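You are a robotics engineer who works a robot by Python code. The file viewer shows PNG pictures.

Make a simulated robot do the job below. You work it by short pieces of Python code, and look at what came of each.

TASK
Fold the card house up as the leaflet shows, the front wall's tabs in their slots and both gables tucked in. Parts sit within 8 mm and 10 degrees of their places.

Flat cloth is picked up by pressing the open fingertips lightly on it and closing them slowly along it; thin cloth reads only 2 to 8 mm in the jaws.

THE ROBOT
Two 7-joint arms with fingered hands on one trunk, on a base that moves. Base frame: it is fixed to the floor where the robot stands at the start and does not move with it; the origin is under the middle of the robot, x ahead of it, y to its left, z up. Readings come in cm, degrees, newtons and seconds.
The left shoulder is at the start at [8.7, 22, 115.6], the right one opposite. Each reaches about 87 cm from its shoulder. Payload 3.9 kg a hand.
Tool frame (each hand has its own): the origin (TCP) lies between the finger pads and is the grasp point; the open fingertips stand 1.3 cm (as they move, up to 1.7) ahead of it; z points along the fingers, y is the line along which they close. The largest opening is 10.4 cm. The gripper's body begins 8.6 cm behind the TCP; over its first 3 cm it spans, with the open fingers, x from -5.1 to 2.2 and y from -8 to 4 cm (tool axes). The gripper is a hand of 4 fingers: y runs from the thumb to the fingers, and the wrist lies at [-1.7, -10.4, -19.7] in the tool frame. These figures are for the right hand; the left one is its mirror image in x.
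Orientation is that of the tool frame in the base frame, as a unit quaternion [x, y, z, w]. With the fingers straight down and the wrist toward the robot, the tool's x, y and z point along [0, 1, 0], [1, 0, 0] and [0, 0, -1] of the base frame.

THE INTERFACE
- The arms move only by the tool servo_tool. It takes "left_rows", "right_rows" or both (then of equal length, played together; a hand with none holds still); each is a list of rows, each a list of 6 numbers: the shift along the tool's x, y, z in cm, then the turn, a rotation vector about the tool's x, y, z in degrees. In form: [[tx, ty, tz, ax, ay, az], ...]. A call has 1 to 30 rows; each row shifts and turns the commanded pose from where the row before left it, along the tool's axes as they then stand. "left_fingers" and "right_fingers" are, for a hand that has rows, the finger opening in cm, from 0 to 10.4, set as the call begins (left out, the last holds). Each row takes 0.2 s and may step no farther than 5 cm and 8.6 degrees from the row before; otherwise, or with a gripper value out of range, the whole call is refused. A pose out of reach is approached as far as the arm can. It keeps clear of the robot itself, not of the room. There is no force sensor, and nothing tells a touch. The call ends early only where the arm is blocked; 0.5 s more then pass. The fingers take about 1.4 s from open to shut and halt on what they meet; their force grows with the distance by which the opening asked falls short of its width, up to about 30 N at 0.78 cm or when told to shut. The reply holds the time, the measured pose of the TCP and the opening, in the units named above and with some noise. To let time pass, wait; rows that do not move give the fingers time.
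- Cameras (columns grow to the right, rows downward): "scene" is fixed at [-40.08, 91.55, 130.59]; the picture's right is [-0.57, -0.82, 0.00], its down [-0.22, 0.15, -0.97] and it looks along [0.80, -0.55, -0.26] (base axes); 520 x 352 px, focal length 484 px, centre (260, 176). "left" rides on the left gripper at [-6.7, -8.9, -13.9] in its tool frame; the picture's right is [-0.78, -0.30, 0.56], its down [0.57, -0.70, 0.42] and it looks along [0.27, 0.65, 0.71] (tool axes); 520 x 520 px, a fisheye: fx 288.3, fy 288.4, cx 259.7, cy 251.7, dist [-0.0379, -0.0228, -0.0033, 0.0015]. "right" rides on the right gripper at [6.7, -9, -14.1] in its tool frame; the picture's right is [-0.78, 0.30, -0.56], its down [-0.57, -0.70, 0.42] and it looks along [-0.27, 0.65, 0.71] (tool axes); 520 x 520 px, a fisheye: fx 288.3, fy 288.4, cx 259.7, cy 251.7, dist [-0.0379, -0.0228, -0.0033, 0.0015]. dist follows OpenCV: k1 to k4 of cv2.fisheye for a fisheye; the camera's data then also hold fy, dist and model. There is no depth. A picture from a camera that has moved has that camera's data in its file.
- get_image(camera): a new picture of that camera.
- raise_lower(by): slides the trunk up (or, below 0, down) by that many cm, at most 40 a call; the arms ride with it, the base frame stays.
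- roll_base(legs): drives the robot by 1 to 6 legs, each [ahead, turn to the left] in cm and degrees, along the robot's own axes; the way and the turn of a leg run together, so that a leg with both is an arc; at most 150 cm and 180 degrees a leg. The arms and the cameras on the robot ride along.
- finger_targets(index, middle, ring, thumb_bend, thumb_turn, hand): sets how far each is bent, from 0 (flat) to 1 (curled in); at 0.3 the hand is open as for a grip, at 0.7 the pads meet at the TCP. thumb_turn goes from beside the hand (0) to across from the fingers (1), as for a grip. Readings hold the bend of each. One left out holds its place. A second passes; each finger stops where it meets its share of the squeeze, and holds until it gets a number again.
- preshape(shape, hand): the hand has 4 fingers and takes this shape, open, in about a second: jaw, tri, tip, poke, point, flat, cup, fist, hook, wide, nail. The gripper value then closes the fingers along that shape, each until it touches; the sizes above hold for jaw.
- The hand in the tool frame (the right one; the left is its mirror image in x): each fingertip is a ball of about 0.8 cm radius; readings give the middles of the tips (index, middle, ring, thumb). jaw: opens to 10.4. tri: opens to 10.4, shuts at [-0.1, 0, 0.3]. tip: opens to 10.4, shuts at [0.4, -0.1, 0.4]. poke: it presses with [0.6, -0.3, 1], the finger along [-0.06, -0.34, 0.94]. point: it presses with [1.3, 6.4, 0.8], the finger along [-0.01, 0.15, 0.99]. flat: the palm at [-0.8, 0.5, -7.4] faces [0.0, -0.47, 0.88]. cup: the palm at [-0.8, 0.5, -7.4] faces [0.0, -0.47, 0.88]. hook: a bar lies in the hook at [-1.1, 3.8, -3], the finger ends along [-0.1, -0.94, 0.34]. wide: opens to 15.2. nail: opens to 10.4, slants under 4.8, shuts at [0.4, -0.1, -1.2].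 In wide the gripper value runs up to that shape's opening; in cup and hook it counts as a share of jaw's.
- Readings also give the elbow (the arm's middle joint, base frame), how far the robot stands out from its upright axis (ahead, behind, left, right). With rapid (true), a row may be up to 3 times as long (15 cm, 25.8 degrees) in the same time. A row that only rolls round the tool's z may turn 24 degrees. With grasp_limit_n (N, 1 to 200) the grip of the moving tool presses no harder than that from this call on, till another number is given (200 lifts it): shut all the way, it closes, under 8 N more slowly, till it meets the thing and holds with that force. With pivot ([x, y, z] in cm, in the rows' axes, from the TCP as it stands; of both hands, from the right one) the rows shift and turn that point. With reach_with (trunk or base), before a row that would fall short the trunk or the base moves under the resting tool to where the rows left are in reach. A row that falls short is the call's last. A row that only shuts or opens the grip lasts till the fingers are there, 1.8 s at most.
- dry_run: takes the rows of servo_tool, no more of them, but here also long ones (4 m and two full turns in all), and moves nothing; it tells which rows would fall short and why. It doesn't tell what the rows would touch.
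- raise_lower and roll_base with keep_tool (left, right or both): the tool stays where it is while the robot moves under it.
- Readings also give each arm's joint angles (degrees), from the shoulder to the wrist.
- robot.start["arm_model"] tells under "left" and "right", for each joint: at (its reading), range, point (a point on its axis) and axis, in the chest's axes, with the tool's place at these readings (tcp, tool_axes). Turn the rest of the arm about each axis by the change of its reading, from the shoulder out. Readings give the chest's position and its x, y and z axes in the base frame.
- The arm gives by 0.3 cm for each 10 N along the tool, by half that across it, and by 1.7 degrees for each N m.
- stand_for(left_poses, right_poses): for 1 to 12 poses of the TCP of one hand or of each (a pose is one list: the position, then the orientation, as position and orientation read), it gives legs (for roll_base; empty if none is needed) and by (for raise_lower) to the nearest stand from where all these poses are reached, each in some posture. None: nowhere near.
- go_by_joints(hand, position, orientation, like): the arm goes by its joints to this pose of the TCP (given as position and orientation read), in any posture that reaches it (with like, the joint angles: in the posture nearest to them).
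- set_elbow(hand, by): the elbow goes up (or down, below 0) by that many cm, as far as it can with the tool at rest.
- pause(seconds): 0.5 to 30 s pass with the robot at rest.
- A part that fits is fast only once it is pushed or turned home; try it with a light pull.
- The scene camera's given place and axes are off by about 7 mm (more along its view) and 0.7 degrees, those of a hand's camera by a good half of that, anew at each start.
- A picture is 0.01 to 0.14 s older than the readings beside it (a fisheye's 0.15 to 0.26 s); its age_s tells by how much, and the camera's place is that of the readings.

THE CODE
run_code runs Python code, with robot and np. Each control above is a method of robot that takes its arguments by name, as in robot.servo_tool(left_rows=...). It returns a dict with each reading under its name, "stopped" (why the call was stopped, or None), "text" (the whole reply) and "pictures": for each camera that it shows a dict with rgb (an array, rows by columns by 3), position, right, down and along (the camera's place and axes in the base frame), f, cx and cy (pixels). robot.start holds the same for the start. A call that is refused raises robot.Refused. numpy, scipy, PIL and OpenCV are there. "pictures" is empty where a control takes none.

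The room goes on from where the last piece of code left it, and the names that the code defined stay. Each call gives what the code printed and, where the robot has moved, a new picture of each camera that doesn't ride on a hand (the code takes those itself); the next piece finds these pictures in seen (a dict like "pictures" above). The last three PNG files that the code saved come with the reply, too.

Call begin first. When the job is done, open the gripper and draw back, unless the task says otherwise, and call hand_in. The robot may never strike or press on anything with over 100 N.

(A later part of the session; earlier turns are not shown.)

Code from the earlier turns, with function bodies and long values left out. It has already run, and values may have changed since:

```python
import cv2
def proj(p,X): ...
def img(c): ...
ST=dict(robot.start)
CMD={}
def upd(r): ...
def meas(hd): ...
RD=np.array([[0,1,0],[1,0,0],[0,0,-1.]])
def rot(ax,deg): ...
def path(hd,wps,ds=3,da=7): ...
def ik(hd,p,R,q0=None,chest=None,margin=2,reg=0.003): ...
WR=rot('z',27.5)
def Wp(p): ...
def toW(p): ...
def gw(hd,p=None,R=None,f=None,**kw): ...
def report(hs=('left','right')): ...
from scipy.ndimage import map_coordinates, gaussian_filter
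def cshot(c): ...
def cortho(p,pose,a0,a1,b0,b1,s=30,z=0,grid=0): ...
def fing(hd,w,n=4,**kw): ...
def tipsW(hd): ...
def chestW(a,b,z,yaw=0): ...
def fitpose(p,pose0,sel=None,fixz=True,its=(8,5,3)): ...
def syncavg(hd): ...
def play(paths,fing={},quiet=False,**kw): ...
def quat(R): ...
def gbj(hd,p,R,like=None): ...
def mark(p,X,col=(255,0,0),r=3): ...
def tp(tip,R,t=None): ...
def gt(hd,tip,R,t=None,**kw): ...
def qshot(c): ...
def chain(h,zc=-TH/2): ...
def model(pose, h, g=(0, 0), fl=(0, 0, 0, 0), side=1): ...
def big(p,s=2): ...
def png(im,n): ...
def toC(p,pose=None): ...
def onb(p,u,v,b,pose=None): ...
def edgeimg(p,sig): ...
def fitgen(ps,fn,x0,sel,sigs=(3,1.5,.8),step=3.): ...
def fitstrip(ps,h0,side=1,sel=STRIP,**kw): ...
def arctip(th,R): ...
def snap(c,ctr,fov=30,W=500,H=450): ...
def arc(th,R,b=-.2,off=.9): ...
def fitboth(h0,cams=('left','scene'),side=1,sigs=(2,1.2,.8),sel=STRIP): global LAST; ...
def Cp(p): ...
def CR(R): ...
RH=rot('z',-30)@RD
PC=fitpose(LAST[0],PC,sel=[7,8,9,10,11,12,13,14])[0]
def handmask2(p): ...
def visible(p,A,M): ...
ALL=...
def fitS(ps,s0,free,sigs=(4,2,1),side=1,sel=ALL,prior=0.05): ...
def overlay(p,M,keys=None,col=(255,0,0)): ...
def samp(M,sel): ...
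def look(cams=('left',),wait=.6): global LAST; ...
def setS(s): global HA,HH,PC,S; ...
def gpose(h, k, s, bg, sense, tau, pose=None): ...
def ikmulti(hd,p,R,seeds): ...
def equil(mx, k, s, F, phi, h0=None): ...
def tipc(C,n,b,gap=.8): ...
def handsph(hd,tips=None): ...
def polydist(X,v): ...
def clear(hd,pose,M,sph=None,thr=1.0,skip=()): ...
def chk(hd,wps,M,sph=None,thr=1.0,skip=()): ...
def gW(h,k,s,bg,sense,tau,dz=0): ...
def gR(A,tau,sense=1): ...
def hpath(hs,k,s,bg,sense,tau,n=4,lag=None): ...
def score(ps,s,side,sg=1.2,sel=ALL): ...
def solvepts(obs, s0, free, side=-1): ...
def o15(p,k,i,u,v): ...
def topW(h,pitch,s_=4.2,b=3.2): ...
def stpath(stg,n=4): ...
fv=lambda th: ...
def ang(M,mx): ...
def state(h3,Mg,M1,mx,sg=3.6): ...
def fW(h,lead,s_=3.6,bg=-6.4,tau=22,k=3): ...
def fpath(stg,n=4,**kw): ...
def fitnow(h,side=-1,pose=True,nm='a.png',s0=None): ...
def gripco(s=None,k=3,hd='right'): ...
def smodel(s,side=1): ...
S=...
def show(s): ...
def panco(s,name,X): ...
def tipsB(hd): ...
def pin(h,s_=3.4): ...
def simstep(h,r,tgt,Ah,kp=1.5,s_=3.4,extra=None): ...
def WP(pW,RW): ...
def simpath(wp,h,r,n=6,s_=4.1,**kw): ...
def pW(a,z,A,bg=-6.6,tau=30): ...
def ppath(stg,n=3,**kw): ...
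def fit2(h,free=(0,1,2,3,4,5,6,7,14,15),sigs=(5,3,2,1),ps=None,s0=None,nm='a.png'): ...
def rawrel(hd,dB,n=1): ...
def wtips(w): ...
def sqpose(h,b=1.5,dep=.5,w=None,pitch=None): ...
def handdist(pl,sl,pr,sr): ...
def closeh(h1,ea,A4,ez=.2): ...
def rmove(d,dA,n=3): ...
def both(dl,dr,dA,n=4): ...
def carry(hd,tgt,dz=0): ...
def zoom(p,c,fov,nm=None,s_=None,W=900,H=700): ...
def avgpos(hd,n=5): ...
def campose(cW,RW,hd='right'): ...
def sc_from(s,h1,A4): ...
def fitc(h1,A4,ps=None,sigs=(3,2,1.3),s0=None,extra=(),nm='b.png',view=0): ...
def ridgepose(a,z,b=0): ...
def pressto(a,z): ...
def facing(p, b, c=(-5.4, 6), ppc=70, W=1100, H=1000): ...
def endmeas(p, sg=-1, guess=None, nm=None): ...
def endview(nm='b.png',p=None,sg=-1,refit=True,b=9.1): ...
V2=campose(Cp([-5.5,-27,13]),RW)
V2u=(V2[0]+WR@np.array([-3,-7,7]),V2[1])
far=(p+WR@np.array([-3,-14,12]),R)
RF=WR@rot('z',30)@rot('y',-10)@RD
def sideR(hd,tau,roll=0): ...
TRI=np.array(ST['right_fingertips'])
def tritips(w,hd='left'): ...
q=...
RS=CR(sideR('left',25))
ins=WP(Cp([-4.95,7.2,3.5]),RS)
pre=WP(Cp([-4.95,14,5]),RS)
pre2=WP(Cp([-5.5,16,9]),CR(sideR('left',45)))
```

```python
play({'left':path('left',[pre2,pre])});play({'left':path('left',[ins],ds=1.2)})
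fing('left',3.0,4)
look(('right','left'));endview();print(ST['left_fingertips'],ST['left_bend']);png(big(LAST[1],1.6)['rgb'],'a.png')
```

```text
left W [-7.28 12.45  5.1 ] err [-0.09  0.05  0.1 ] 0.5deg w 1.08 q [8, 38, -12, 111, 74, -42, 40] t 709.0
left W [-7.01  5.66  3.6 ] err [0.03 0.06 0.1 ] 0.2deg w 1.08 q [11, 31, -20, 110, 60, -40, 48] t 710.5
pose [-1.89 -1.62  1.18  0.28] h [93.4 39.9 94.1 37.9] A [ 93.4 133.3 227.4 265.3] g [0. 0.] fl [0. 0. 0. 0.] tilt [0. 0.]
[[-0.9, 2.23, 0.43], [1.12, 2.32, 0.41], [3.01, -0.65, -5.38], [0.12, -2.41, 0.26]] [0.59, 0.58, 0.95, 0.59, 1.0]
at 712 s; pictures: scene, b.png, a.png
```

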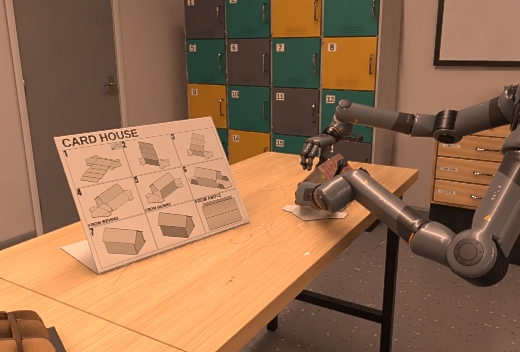

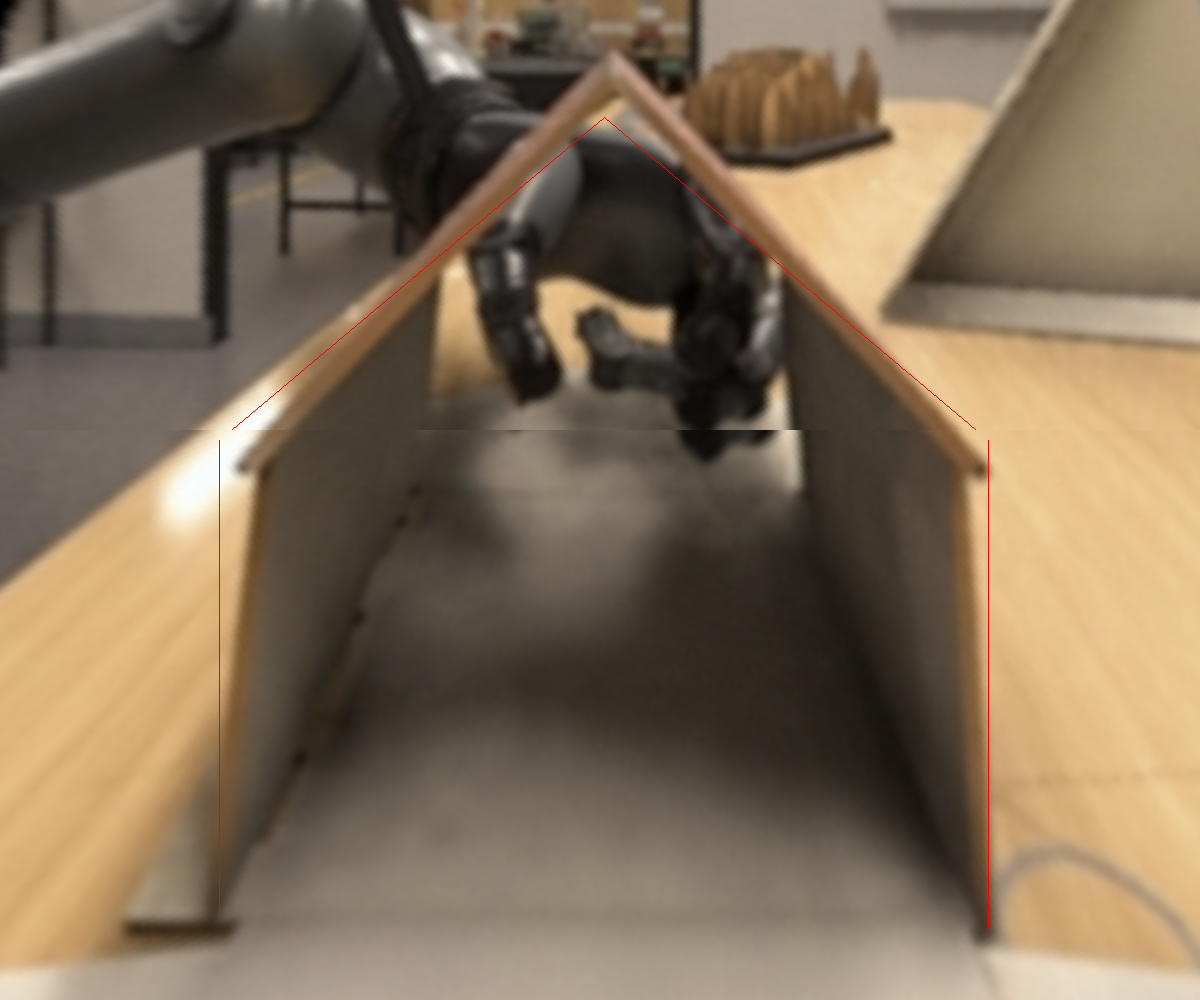

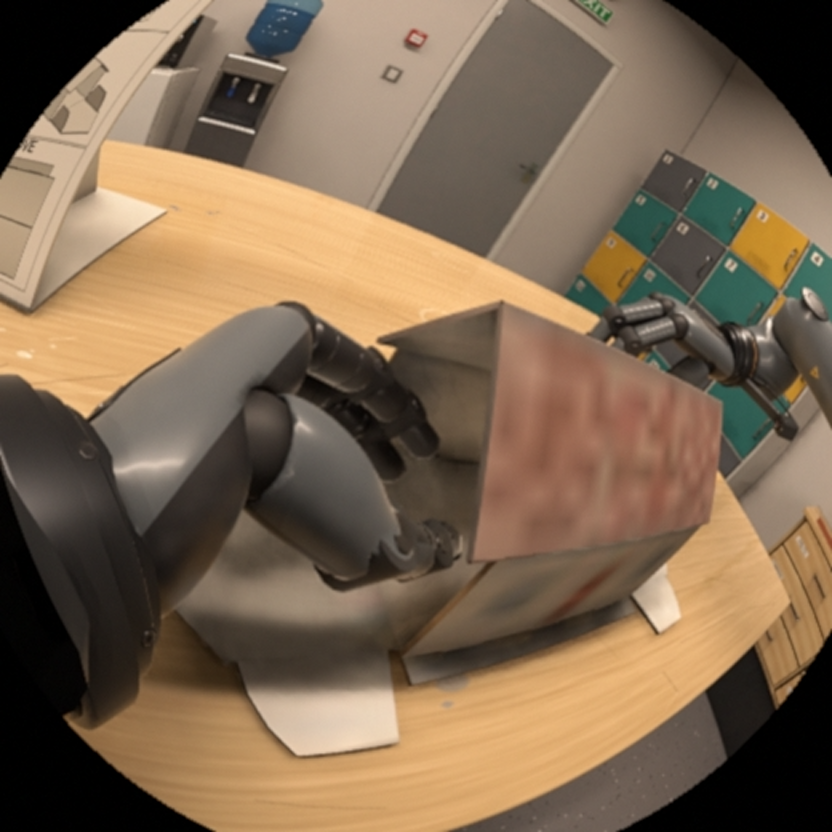

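```python
print(toW(ST['left_elbow']))
ins=WP(Cp([-5.35,7.0,3.7]),RS);play({'left':path('left',[ins],ds=.4)})
ims=[]
def endimg(p,sg=-1,refit=True):
    global S
    if refit:
        s=fitS([p],S,[0,1,2],sigs=(3,2,1),side=1,sel={k:v for k,v in ALL.items() if k.startswith(('gableR','flapR','floor') if sg<0 else ('gableL','flapL','floor'))});setS(s)
    im,f=facing(p,sg*8.6,W=1100);P,A=chain([90,50,80,50],-.12)
    for i in(0,3): cv2.line(im,f(*P[i]),f(*P[i+1]),(255,0,0),2)
    return im
for w in (5.0,6.0,7.0):
    fing('left',w,4);look(('right',));print(w,ST['left_grip_width'],ST['left_fingertips'],ST['left_bend']);ims.append(cv2.resize(endimg(LAST[0]),None,fx=.6,fy=.6,interpolation=cv2.INTER_AREA))
png(np.hstack(ims),'b.png');report()
```

```text
[-50.8   36.02   5.92]
left W [-7.39  5.4   3.72] err [-0.01  0.14  0.02] 0.5deg w 2.99 q [10, 31, -20, 110, 60, -40, 48] t 713.1
5.0 4.98 [[-0.95, 3.3, 0.42], [1.13, 3.25, 0.28], [3.01, -0.65, -5.38], [-0.05, -3.41, 0.28]] [0.51, 0.51, 0.95, 0.5, 1.0]
pose [-1.43 -1.71 -0.6   0.28] h [93.4 39.9 94.1 37.9] A [ 93.4 133.3 227.4 265.3] g [0. 0.] fl [0. 0. 0. 0.] tilt [0. 0.]
6.0 5.9 [[-0.93, 3.72, 0.38], [1.19, 3.79, 0.28], [3.01, -0.65, -5.38], [-0.03, -3.84, 0.34]] [0.47, 0.47, 0.95, 0.48, 1.0]
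pose [-0.78 -1.41  0.49  0.28] h [93.4 39.9 94.1 37.9] A [ 93.4 133.3 227.4 265.3] g [0. 0.] fl [0. 0. 0. 0.] tilt [0. 0.]
7.0 7.05 [[-1.12, 4.27, 0.43], [1.05, 4.22, 0.33], [3.01, -0.65, -5.38], [-0.08, -4.38, 0.29]] [0.44, 0.44, 0.95, 0.41, 0.99]
pose [-0.12 -1.93 -1.29  0.28] h [93.4 39.9 94.1 37.9] A [ 93.4 133.3 227.4 265.3] g [0. 0.] fl [0. 0. 0. 0.] tilt [0. 0.]
left W [-7.39  5.39  3.74] err [-0.01  0.13  0.04] 0.5deg w 7.05 q [10, 31, -20, 110, 60, -40, 48] t 720.3
right W [  4.3  -16.99   4.79] err [-0.16  0.01 -0.07] 0.2deg w 3.01 q [52, 37, -23, 56, 107, -70, -69] t 720.3
at 720 s; pictures: scene, b.png
```

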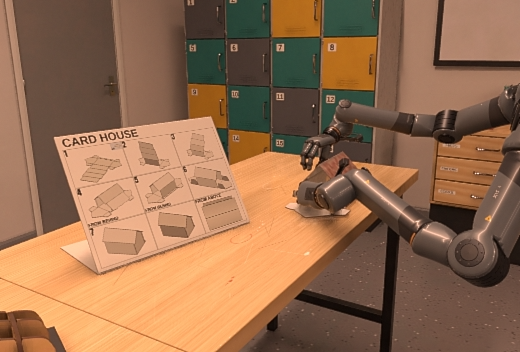

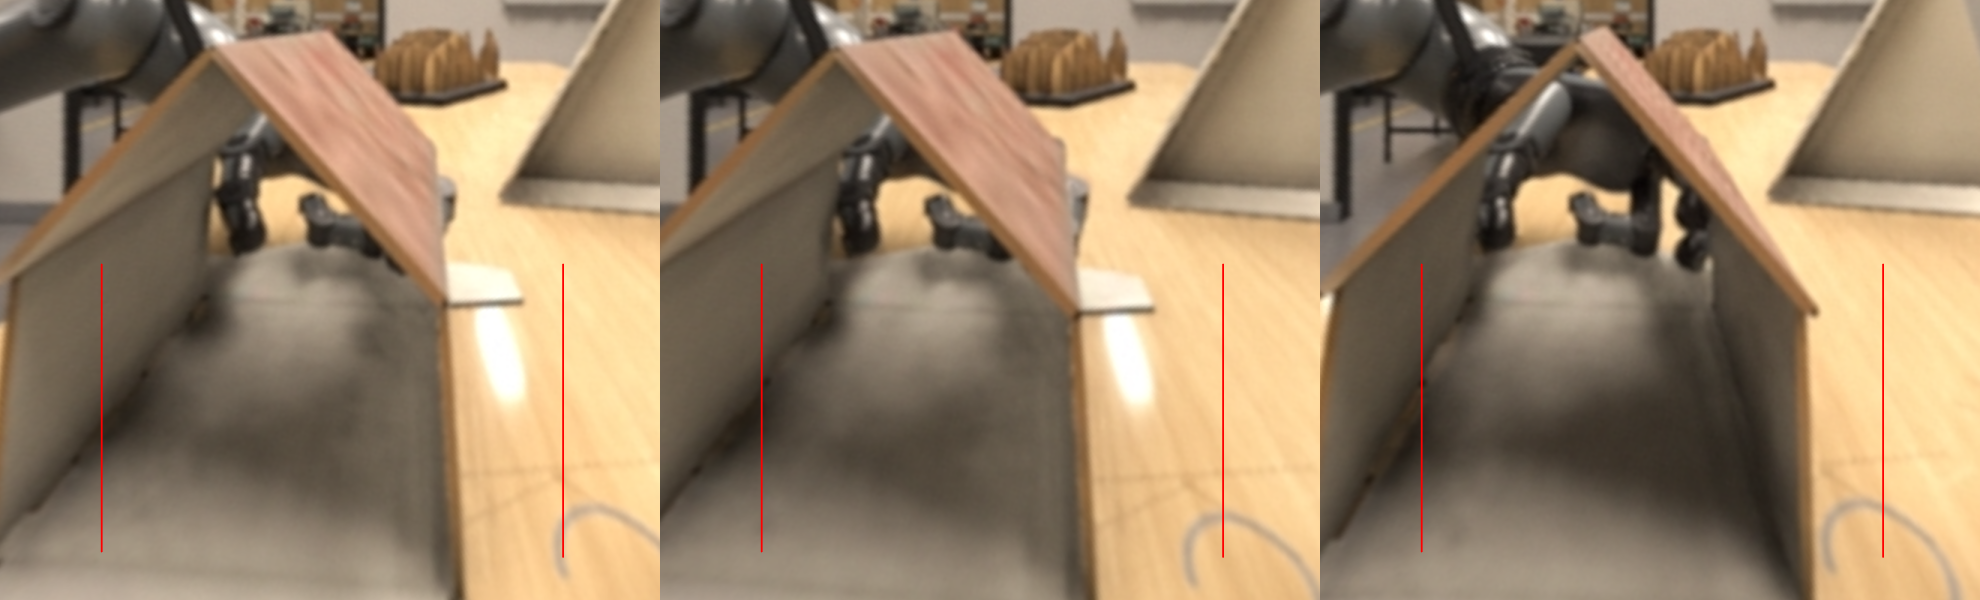

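```python
look(('right','left'))
best=None
def posefit(s0,ps,side=-1,rng=((-2,2.1,.5),(-1.5,1.6,.75),(-8,8.1,2)),sg=3,sel=None):
    sel=ALL if sel is None else sel
    G=[edgeimg(p,sg) for p in ps];masks=[handmask2(p) for p in ps];M=smodel(s0,side);A0,T0=samp(M,sel);V=[visible(p,A0,M) for p in ps];o=Wp([s0[0],s0[1],0]);res=[]
    for dx in np.arange(*rng[0]):
        for dy in np.arange(*rng[1]):
            for dt in np.arange(*rng[2]):
                Q=rot('z',dt);A=(A0-o)@Q.T+o+WR@[dx,dy,0];T=T0@Q.T;c=0
                for p,(gx,gy),mk,vi in zip(ps,G,masks,V):
                    a=A[vi];u=proj(p,a);t=proj(p,a+T[vi])-u;t/=np.linalg.norm(t,axis=1)[:,None]+1e-9;co=u[:,::-1].T
                    g=np.abs(map_coordinates(gx,co,order=1)*t[:,1]-map_coordinates(gy,co,order=1)*t[:,0])*map_coordinates(mk,co,order=1);c+=np.sqrt(g*sg+1).sum()
                res.append((c,dx,dy,dt))
    c,dx,dy,dt=max(res);s=s0.copy();s[:3]+=[dx,dy,dt];return fitS(ps,s,[0,1,2],sigs=(2,1),side=side,sel=sel)
s0=S.copy();s0[:3]=[-1.9,-1.6,-2];s=posefit(s0,LAST);setS(s)
png(np.hstack([overlay(big(p,1.5),smodel(s,-1)) for p in LAST]),'a.png');endview(refit=False)
```

```text
pose [-2.41 -3.5  -0.68  0.28] h [93.4 39.9 94.1 37.9] A [ 93.4 133.3 227.4 265.3] g [0. 0.] fl [0. 0. 0. 0.] tilt [0. 0.]
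at 721 s; pictures: scene, a.png, b.png
```

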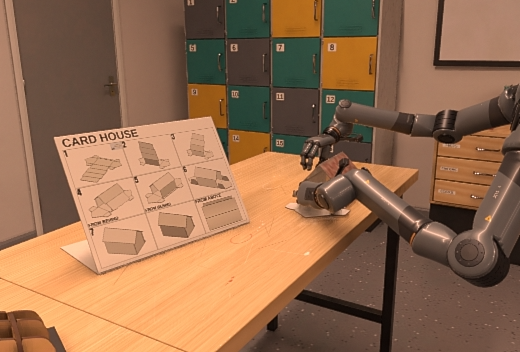

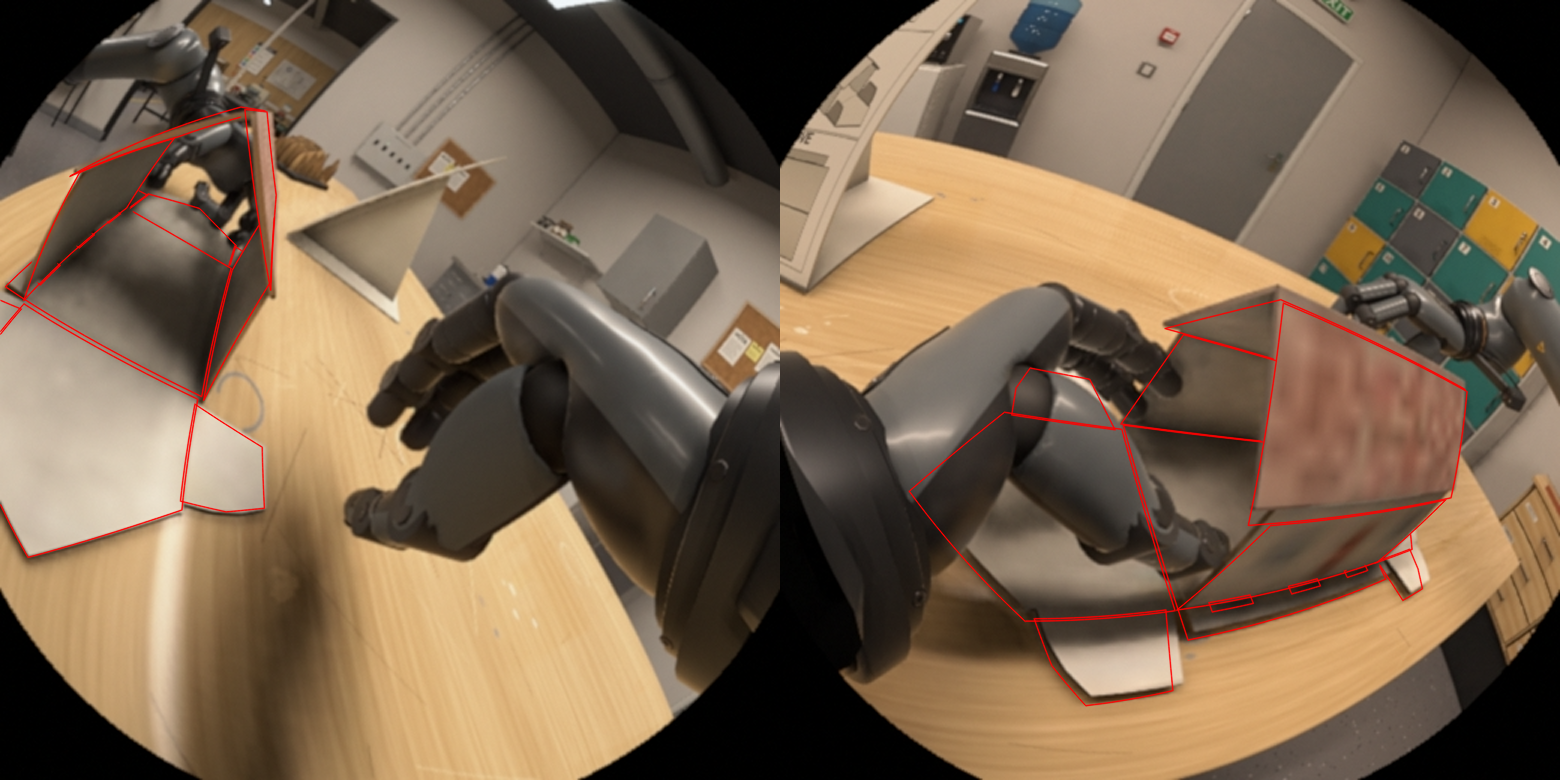

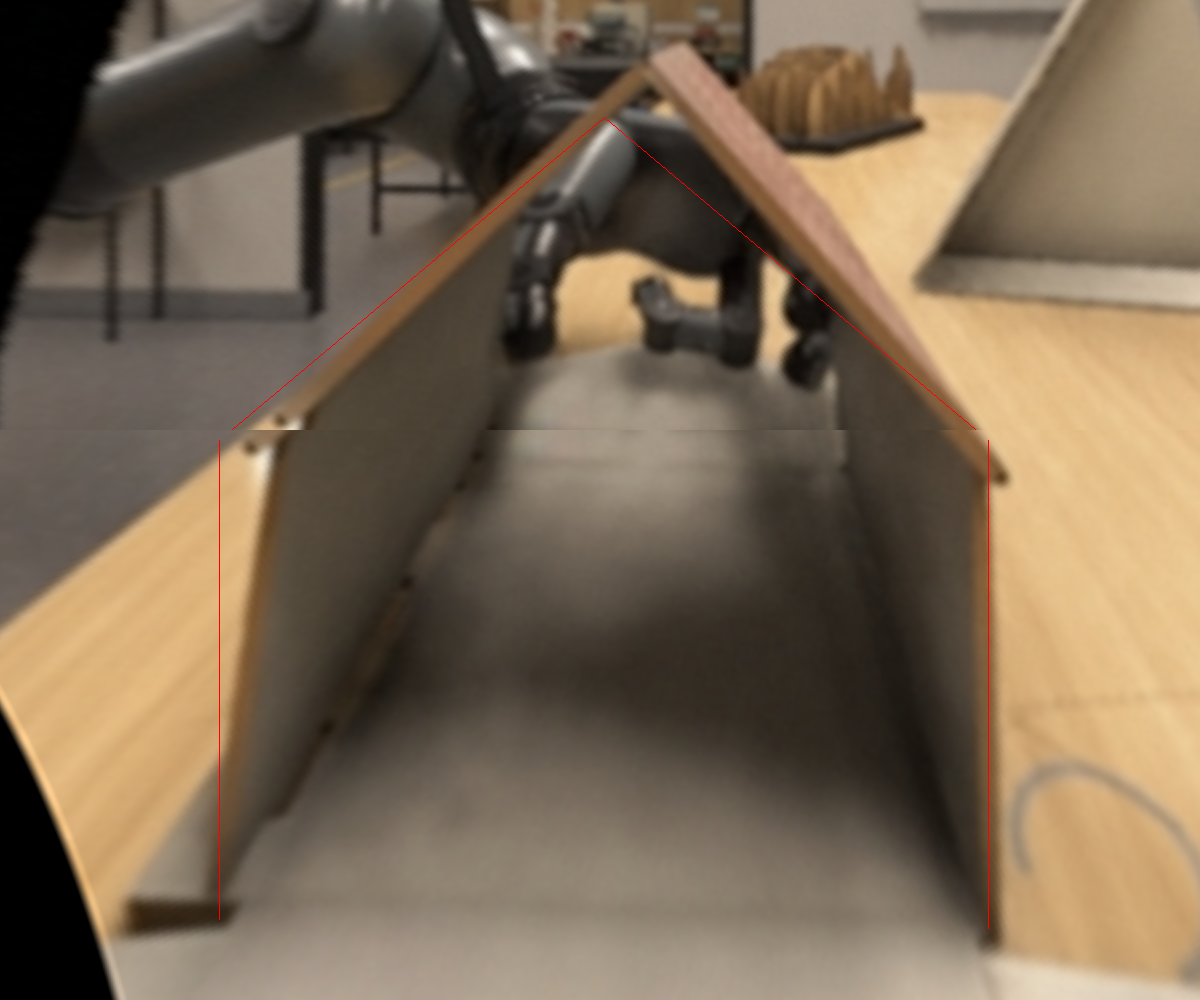

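```python
fing('left',1.0,5)
p,R=CMD['left'];play({'left':path('left',[(p+WR@np.array([0,7,1.5]),R),(p+WR@np.array([0,10,7]),WR@CR(sideR('left',50)))])})
gw('left',Cp([-5.5,15,18]),CR(RH));upd(robot.preshape(shape='jaw',hand='left'));fing('left',0,6)
gw('left',Cp([-5.6,1,18]),CR(RD))
print(toW(ST['left_elbow']))
RW=CR(rot('z',70)@rot('y',-28)@RD);V2=campose(Cp([-5.5,-27,13]),RW);chk('right',[V2],smodel(S,0),thr=1.5);play({'right':path('right',[V2])})
look(('right','left'));s=posefit(S,LAST,rng=((-1,1.1,.5),(-1,1.1,.5),(-6,6.1,2)));setS(s)
png(np.hstack([overlay(big(p,1.5),smodel(s,-1)) for p in LAST]),'a.png');endview(refit=False);print(ST['left_fingertips'])
```

```text
left W [-7.4  15.36 10.81] err [-0.02  0.1   0.11] 0.3deg w 0.87 q [18, 52, -15, 119, 61, -59, 53] t 724.3
left W [-7.74 11.7  18.05] err [-0.01  0.13  0.05] 0.5deg w 0.87 q [49, 55, -32, 118, 62, -81, 29] t 726.4
left W [-8.08 -2.32 17.99] err [-0.09  0.11 -0.01] 0.3deg w 0.03 q [66, 32, -51, 108, 40, -100, 71] t 733.8
[-30.53  29.37  23.33]
clear {} ikerr 0.0 [ 47.  41. -21.  63. 107. -68. -66.]
right W [  3.08 -19.26   4.91] err [-0.08 -0.05  0.05] 0.2deg w 3.01 q [47, 42, -23, 64, 108, -67, -66] t 734.5
pose [-2.26 -3.38  0.03  0.28] h [93.4 39.9 94.1 37.9] A [ 93.4 133.3 227.4 265.3] g [0. 0.] fl [0. 0. 0. 0.] tilt [0. 0.]
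[[-0.7, 0.38, 0.42], [1.16, 0.3, 0.27], [3.0, 0.35, 0.11], [0.09, -0.2, 0.12]]
at 735 s; pictures: scene, a.png, b.png
```

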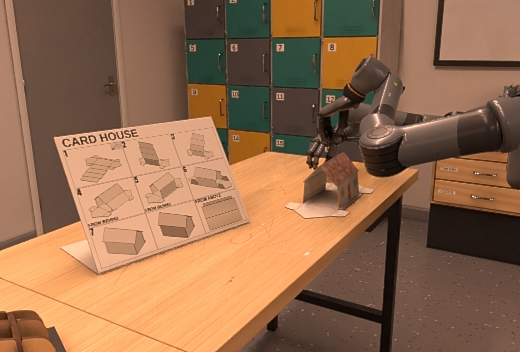

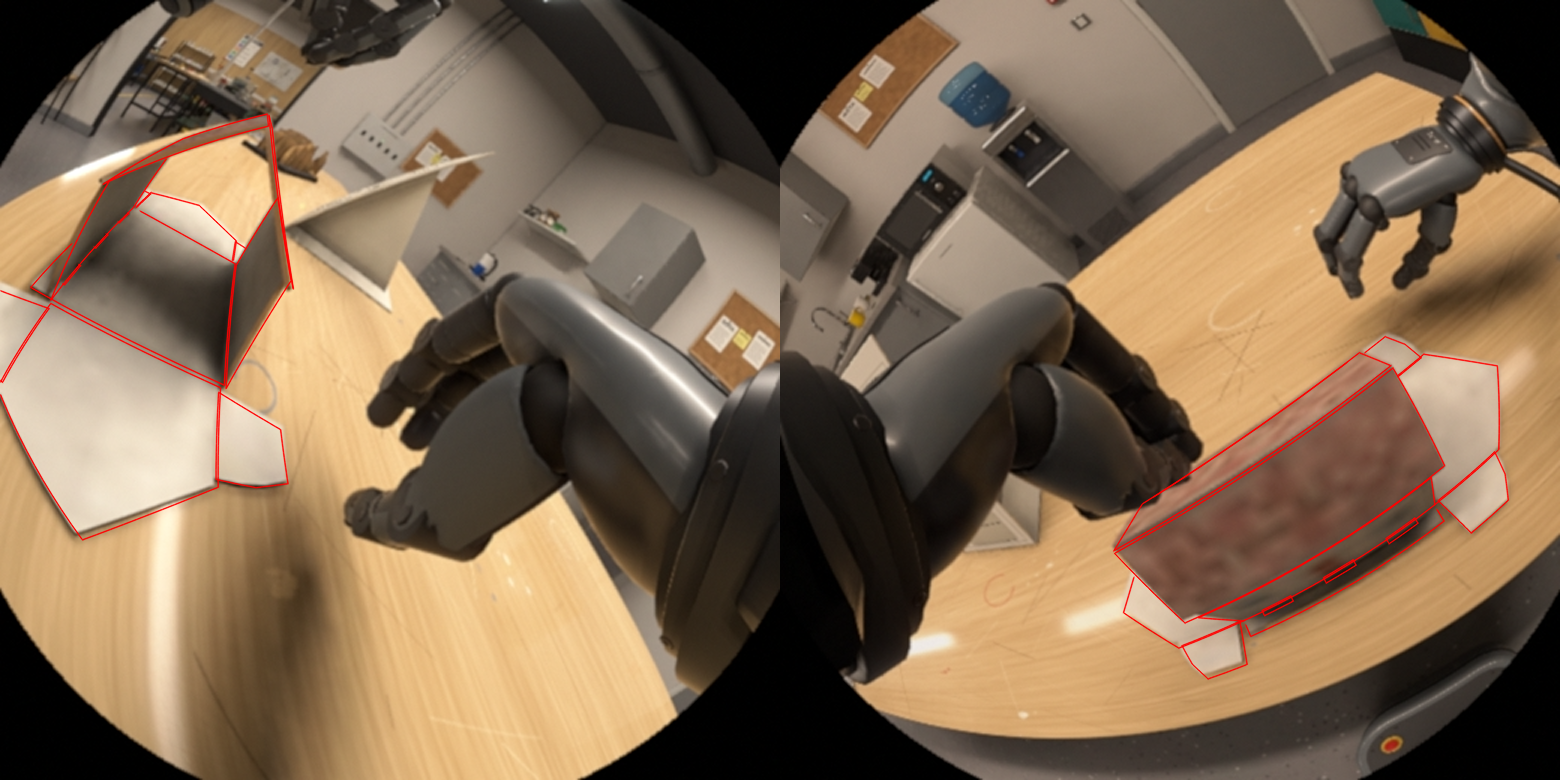

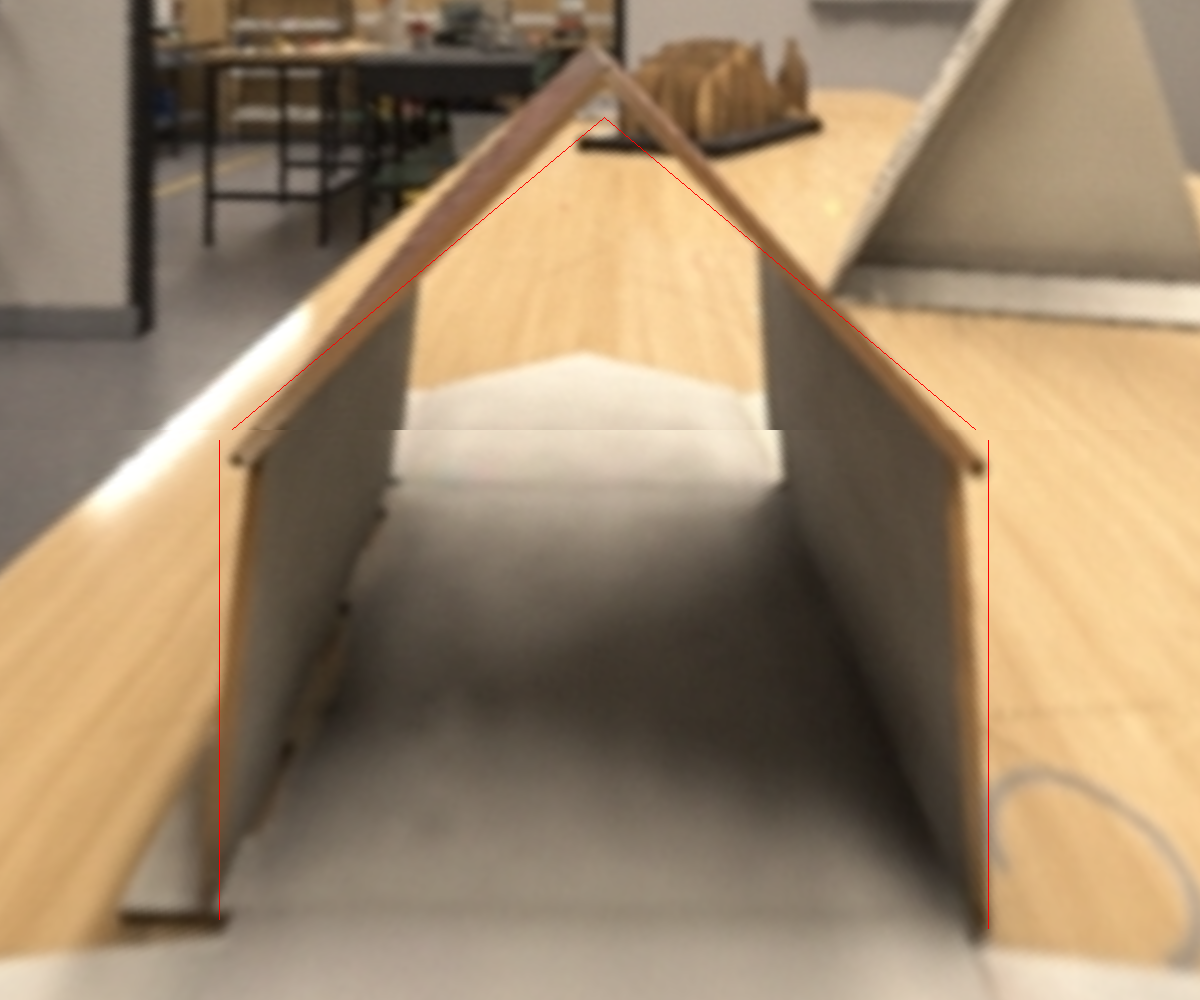

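```python
from scipy.spatial.transform import Rotation as Rot
def rowsof(hd,poses):
    p,R=CMD[hd];out=[]
    for q,Q in poses:
        out.append([float(v) for v in np.r_[R.T@(q-p),np.degrees(Rot.from_matrix(R.T@Q).as_rotvec())]]);p,R=q,Q
    return out
def play2(paths,tol=1.8,**kw):
    n=len(next(iter(paths.values())))
    for i in range(0,n,30):
        a={hd+'_rows':rowsof(hd,P[i:i+30]) for hd,P in paths.items()};r=upd(robot.servo_tool(**a,**kw))
        for hd,P in paths.items(): CMD[hd]=P[i:i+30][-1]
        e={hd:np.linalg.norm(meas(hd)[0]-CMD[hd][0]) for hd in paths}
        if r['stopped'] or max(e.values())>tol or 'short' in r['text']: print(r['text']);raise RuntimeError(str(r['stopped'])+str(e))
    return r
TL=np.array([.2,.3,.35])
def pressto(a,z,b=0):
    play2({'left':path('left',[ridgepose(a,z,b)],ds=.25)});upd(robot.pause(seconds=.5))
    p,R=meas('left');t=np.array(toC(toW(p+R@TL)));print('cmd',a,z,'tip',t.round(2),'TCP err',(toW(p)-toW(CMD['left'][0])).round(2),ST['left_fingertips'])
play({'left':path('left',[ridgepose(-5.38,14)],ds=1.5)})
ims=[]
for z in (13.2,12.6,12.2,11.9):
    pressto(-5.38,z)
    if z<13: look(('right',),wait=0);ims.append(cv2.resize(endimg(LAST[0],refit=False),None,fx=.6,fy=.6,interpolation=cv2.INTER_AREA))
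png(np.hstack(ims),'b.png')
```

```text
left W [-7.83 -3.49 14.44] err [0.11 0.1  0.09] 0.7deg w 0.03 q [64, 30, -54, 106, 36, -97, 73] t 736.2
cmd -5.38 13.2 tip [-5.37  0.07 12.93] TCP err [0.01 0.08 0.01] [[-0.7, 0.38, 0.42], [1.16, 0.3, 0.27], [3.0, 0.35, 0.11], [0.09, -0.2, 0.12]]
cmd -5.38 12.6 tip [-5.42 -0.   12.95] TCP err [-0.04  0.    0.63] [[-0.7, 0.38, 0.42], [1.16, 0.3, 0.27], [3.0, 0.35, 0.11], [0.09, -0.2, 0.12]]
cmd -5.38 12.2 tip [-5.37 -0.02 12.92] TCP err [ 0.   -0.01  1.  ] [[-0.72, 0.34, 0.41], [1.16, 0.3, 0.27], [3.0, 0.35, 0.11], [0.16, -0.16, 0.1]]
cmd -5.38 11.9 tip [-5.34  0.13 12.85] TCP err [0.04 0.14 1.23] [[-0.77, 0.28, 0.26], [1.16, 0.3, 0.27], [3.0, 0.35, 0.11], [0.16, -0.16, 0.1]]
at 743 s; pictures: scene, b.png
```

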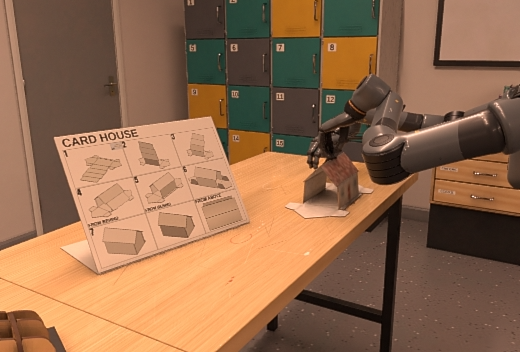

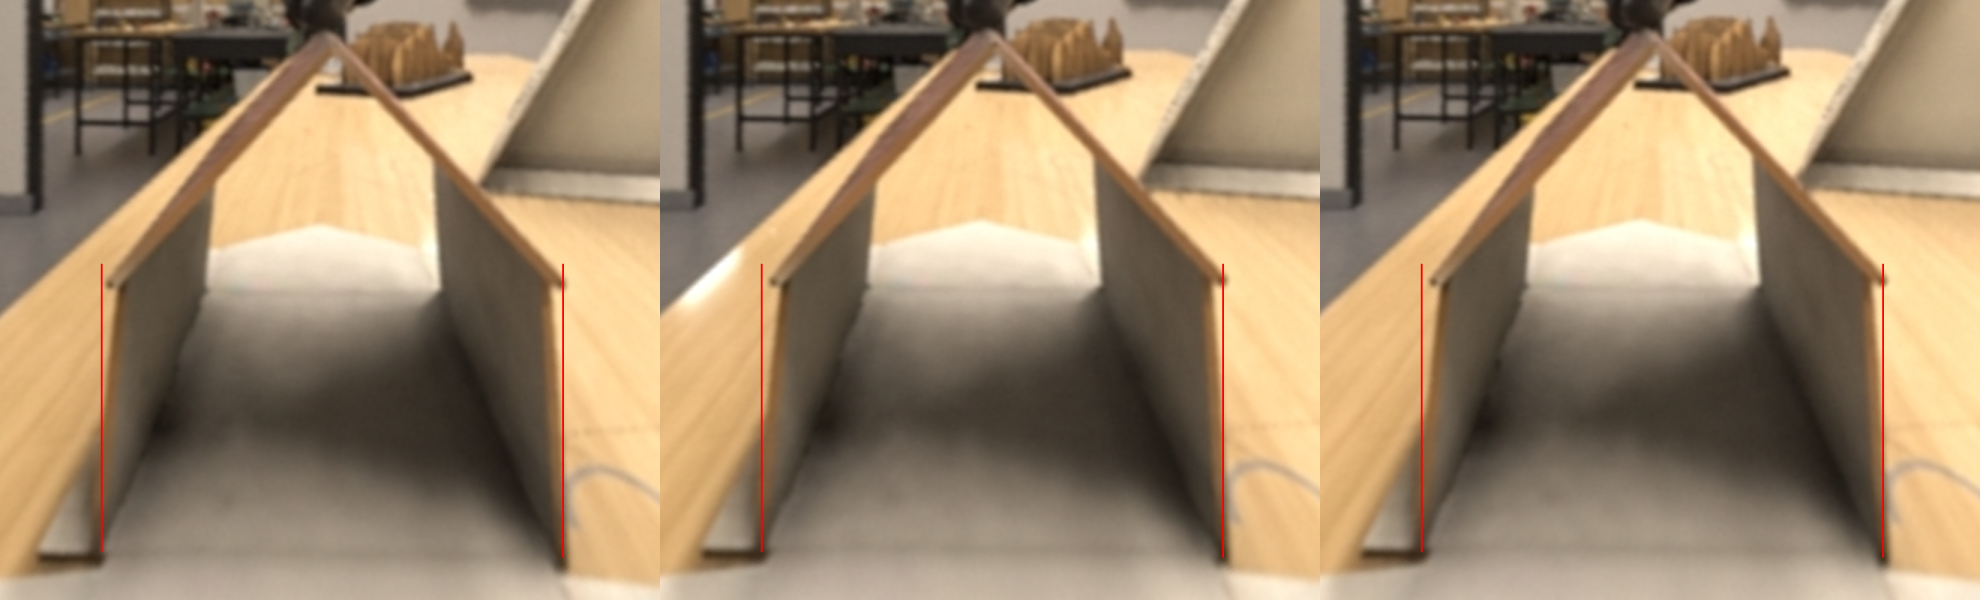

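```python
pressto(-5.38,14.5)
look(('right','left'));s=posefit(S,LAST,rng=((-.5,.6,.5),(-.5,.6,.5),(-2,2.1,2)));setS(s)
def bW(a,z,A,bg=6.8,tau=25):
    # left pinch on the back wall, wall direction A (90 = upright)
    R=sideR('left',tau,roll=90-A);p=np.array([a,bg,z])-R[:,2]*.33;Rz=rot('z',PC[2]);return (Wp(Rz@p+[PC[0],PC[1],0]),WR@Rz@R)
gl=bW(.15-5.2*np.sin(np.radians(3.4)),5.35,93.4);print((WR.T@gl[1]).round(2))
ax=WR@CR(np.eye(3));prel=(gl[0]+ax@[0,7,1.5],gl[1])
wl=[WP(Cp([-5.5,14,19]),CR(RD)),WP(Cp([-2,17,13]),CR(rot('z',-20)@sideR('left',60))),prel]
chk('left',wl+[gl],smodel(S,0),handsph('left',tritips(3)),thr=1.0)
g=pW(-10.62,3.1,265.3);pre=(g[0]+ax@np.array([0,-7,1.5]),g[1]);pre2=(pre[0]+WR@np.array([0,-5,4]),g[1]);mid=(V2[0]+WR@np.array([-2,-7,4]),V2[1])
chk('right',[mid,pre2,pre,g],smodel(S,0),thr=1.0)
# leaflet distance of the left wrist and camera
for ps in (prel,gl):
    N,C,Rr=handsph('left');X=np.array([toW(x) for x in ps[0]+C@ps[1].T]);print(X[:4].round(1), X[:,0].max().round(1))
```

```text
cmd -5.38 14.5 tip [-5.59  0.06 14.35] TCP err [-0.2   0.06  0.13] [[-0.66, 0.32, 0.37], [1.18, 0.32, 0.44], [3.0, 0.35, 0.11], [0.15, -0.08, 0.16]]
pose [-2.31 -3.57 -0.25  0.28] h [93.4 39.9 94.1 37.9] A [ 93.4 133.3 227.4 265.3] g [0. 0.] fl [0. 0. 0. 0.] tilt [0. 0.]
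[[ 0.06  1.    0.02]
 [ 0.42 -0.   -0.91]
 [-0.9   0.06 -0.42]]
clear {} ikerr 0.0 [ 19.  25. -19. 101.  62. -41.  41.]
clear {'middletip-floor': 0.8, 'ring-gableR': 0.8} ikerr 0.01 [ 15.  65. -38. 121.  65. -22.  67.]
[[-13.1  29.1  13.1]
 [ -9.7  25.1  11.5]
 [-12.1  20.9  18.6]
 [-12.5  24.3  17.2]] 0.4
[[-13.1  22.1  11.6]
 [ -9.8  18.1  10. ]
 [-12.1  13.9  17.1]
 [-12.5  17.3  15.7]] 0.4
at 747 s; pictures: scene
```

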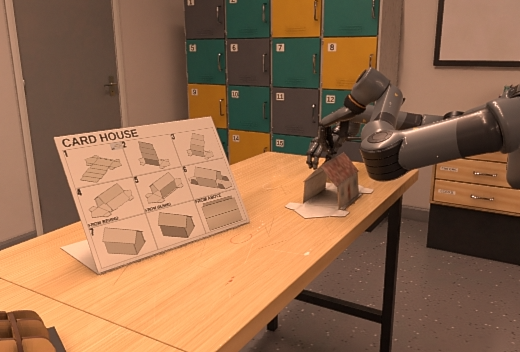

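```python
play({'right':path('right',[mid,pre2,pre])})
play({'left':path('left',wl[:2])});upd(robot.preshape(shape='tri',hand='left'));fing('left',3.0,6)
play({'left':path('left',[prel])})
look(('left','right'));s=posefit(S,LAST,rng=((-.5,.6,.5),(-.5,.6,.5),(-2,2.1,2)));setS(s)
png(np.hstack([overlay(big(p,1.5),smodel(s,-1)) for p in LAST]),'a.png');print(toW(ST['left_elbow']),toW(ST['right_elbow']))
```

```text
right W [-12.94 -17.36   4.75] err [ 0.04  0.06 -0.01] 0.4deg w 3.01 q [17, 80, -35, 120, 103, -18, 42] t 751.0
left W [-4.14 13.55 12.99] err [ 0.1   0.12 -0.01] 0.2deg w 0.03 q [37, 48, -19, 104, 74, -71, 29] t 753.7
left W [-2.32 10.59  7.06] err [0.09 0.06 0.07] 0.4deg w 3.09 q [18, 35, -13, 102, 76, -44, 36] t 758.9
pose [-2.18 -3.7  -0.76  0.28] h [93.4 39.9 94.1 37.9] A [ 93.4 133.3 227.4 265.3] g [0. 0.] fl [0. 0. 0. 0.] tilt [0. 0.]
[-46.5   37.22   7.64] [-52.89 -50.18  24.56]
at 759 s; pictures: scene, a.png
```

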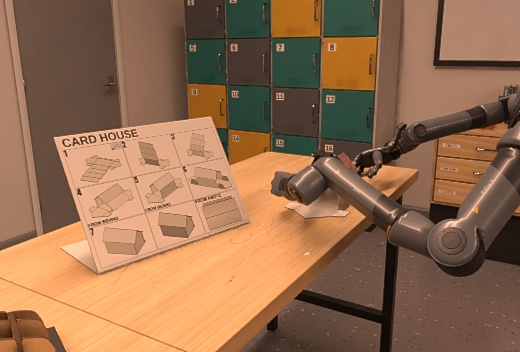

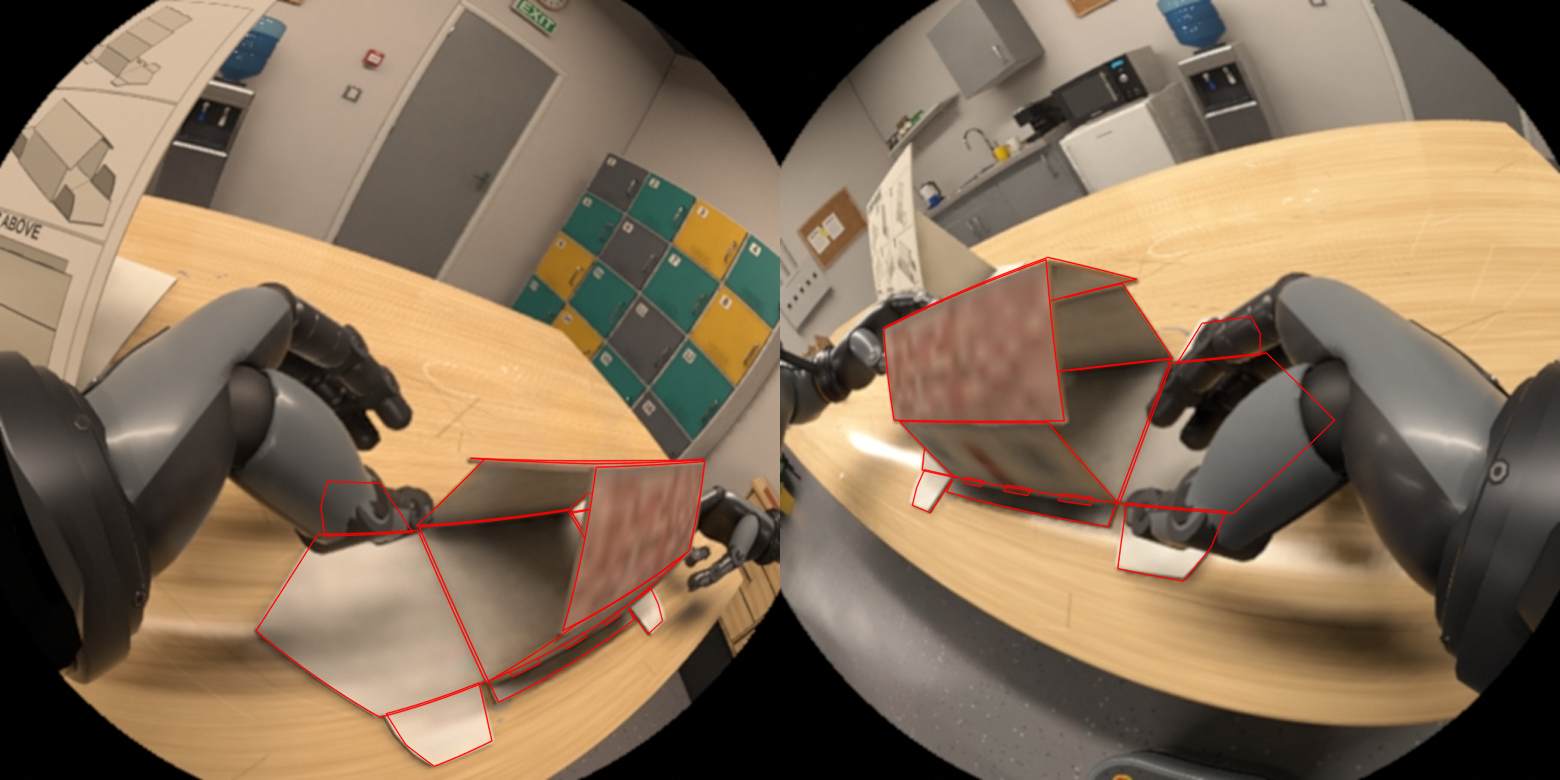

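```python
gl=bW(.15-5.2*np.sin(np.radians(3.4))+.05,5.35,93.4);g=pW(-10.62+.05,3.1,265.3)
play({'left':path('left',[gl],ds=1.2)});play({'right':path('right',[g],ds=1.2)})
fing('left',0,6,grasp_limit_n=30);fing('right',0,6,grasp_limit_n=30)
look(('left','right'));s=fit2([93.4,39.9,94.1,37.9],sigs=(2,1.5,1),free=(0,1,2,3,4,5,6,7,14,15));report()
print(panco(s,'back',tipsB('left')),panco(s,'front',tipsB('right')))
```

```text
left W [-2.2   3.32  5.58] err [-0.   -0.08  0.09] 0.4deg w 3.09 q [21, 28, -20, 100, 64, -40, 42] t 761.2
right W [-12.87 -10.49   3.26] err [-0.04 -0.05 -0.  ] 0.1deg w 3.01 q [18, 68, -42, 122, 62, -18, 74] t 762.9
pose [-2.24 -3.63  0.25  0.4 ] h [89.8 45.3 88.1 40.3] A [ 89.8 135.  223.1 263.5] g [0. 0.] fl [0. 0. 0. 0.] tilt [0.9 0.1]
left W [-2.18  3.58  5.6 ] err [0.02 0.18 0.11] 0.2deg w 0.0 q [21, 28, -21, 100, 64, -40, 42] t 768.8
right W [-12.87 -10.53   3.26] err [-0.04 -0.09 -0.  ] 0.2deg w 0.08 q [18, 68, -42, 122, 62, -18, 74] t 768.8
[[ 5.84  6.59 -0.31]
 [ 4.25  7.27 -0.42]
 [ 5.26 14.25  0.58]
 [ 5.15  7.03  0.82]] [[  3.93  -6.13   0.51]
 [  5.36  -7.25   0.41]
 [  3.78 -13.87  -0.74]
 [  4.35  -6.74  -0.84]]
at 769 s; pictures: scene, a.png
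```

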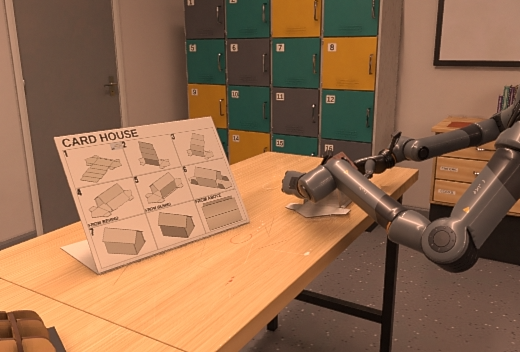

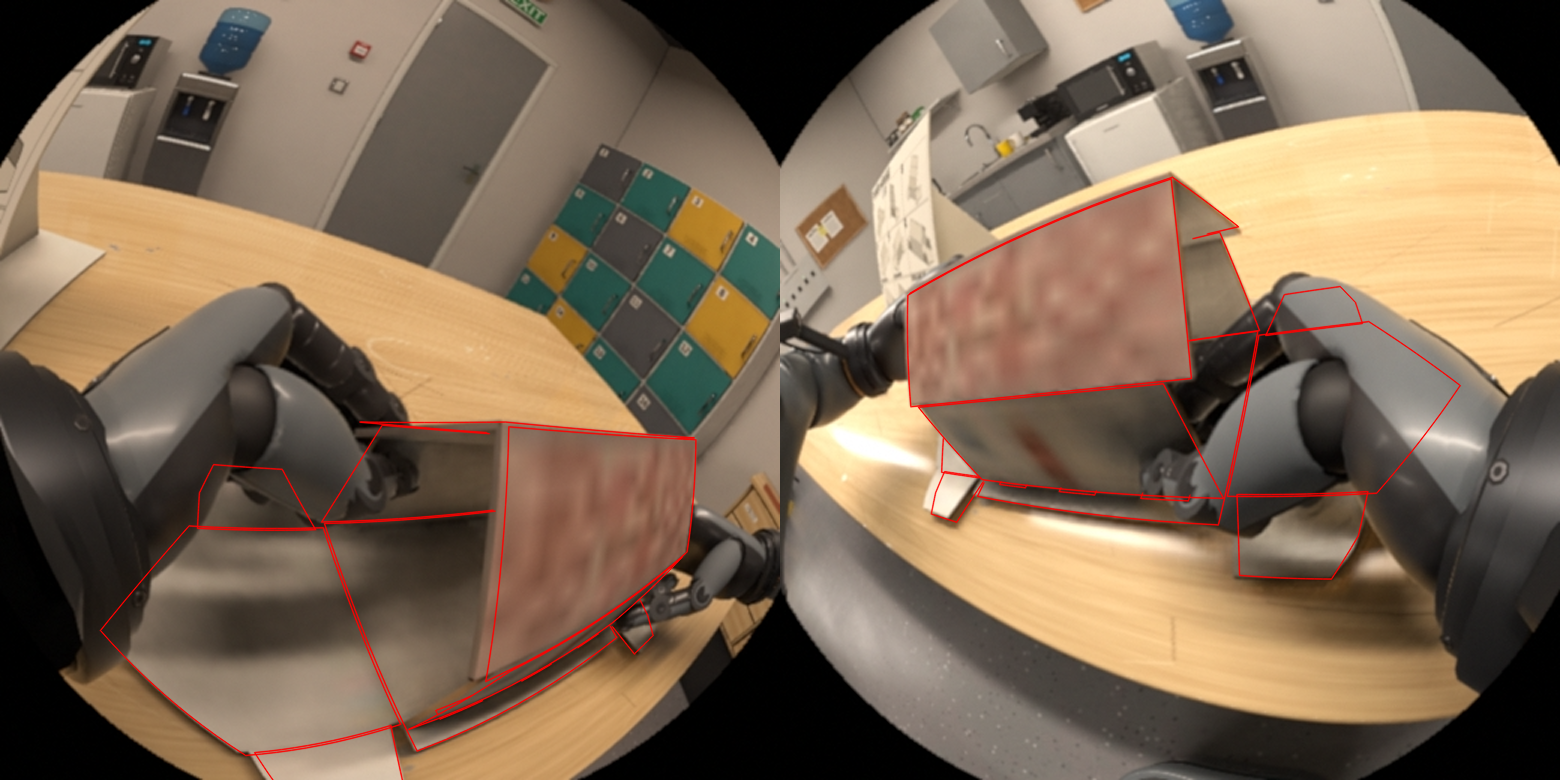

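```python
s=S.copy();s[:3]=[-2.22,-3.65,-.1];setS(s)
BASE={'left':CMD['left'],'right':CMD['right']};H00=np.array([93.4,39.9,94.1,37.9])
def frame(h,k):
    P,A=chain(h,.2);a=np.radians(A[k]);Rz=WR@rot('z',PC[2]);R=Rz@np.array([[np.cos(a),0,-np.sin(a)],[0,1,0],[np.sin(a),0,np.cos(a)]])
    return Wp([PC[0],PC[1],0])+Rz@np.array([P[k][0],0,P[k][1]]),R
def attach(hd,k,h):
    o,R=frame(h,k);p,Q=CMD[hd];ATT[hd]=(k,R.T@(p-o),R.T@Q)
def held(hd,h,lead=0):
    k,p,Q=ATT[hd];o,R=frame(h,k);P=o+R@p;Q=R@Q;c=P+Q[:,2]*.33;Q=rot(R[:,1],-lead)@Q;return (c-Q[:,2]*.33,Q)
ATT={};attach('left',0,H00);attach('right',3,H00);HC=[H00.copy(),0,0]
def hmove(h,lr=0,ll=0,step=4):
    h=np.array(h,float);a,ar,al=HC;n=max(1,int(np.ceil(max(np.abs(np.cumsum(h-a)).max(),np.abs(h-a).max(),abs(lr-ar),abs(ll-al))/step)));L=[];R=[]
    for u in np.linspace(0,1,n+1)[1:]:
        hh=a+(h-a)*u;L.append(held('left',hh,al+(ll-al)*u));R.append(held('right',hh,ar+(lr-ar)*u))
    play2({'left':L,'right':R},tol=1.2);HC[:]=[h,lr,ll];report()
hmove([93.4,36.9,94.1,37.9],step=1)
hmove([93.4,38,66,37.9],step=3)
look(('left','right'));s=fit2([93.4,38,66,37.9],sigs=(3,2,1),free=(0,1,2,3,4,5,6,7,14,15))
```

```text
pose [-2.22 -3.65 -0.1   0.28] h [93.4 39.9 94.1 37.9] A [ 93.4 133.3 227.4 265.3] g [0. 0.] fl [0. 0. 0. 0.] tilt [0. 0.]
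left W [-2.18  3.57  5.6 ] err [0.02 0.17 0.11] 0.2deg w 0.0 q [21, 28, -21, 100, 64, -40, 42] t 769.9
right W [-13.03 -10.45   3.9 ] err [-0.01 -0.    0.09] 0.3deg w 0.08 q [20, 70, -43, 122, 66, -20, 74] t 769.9
left W [-2.87  2.63  5.5 ] err [-0.67 -0.77  0.01] 1.2deg w 0.0 q [21, 27, -21, 101, 64, -40, 43] t 772.2
right W [-16.09  -9.94   7.48] err [0.4  0.5  0.13] 0.7deg w 0.03 q [32, 76, -42, 125, 94, -41, 81] t 772.2
pose [-2.16 -3.32 -0.31  0.42] h [90.9 36.9 71.8 43.9] A [ 90.9 127.8 199.6 243.5] g [0. 0.] fl [0. 0. 0. 0.] tilt [-2.6 -0.5]
at 773 s; pictures: scene, a.png
```

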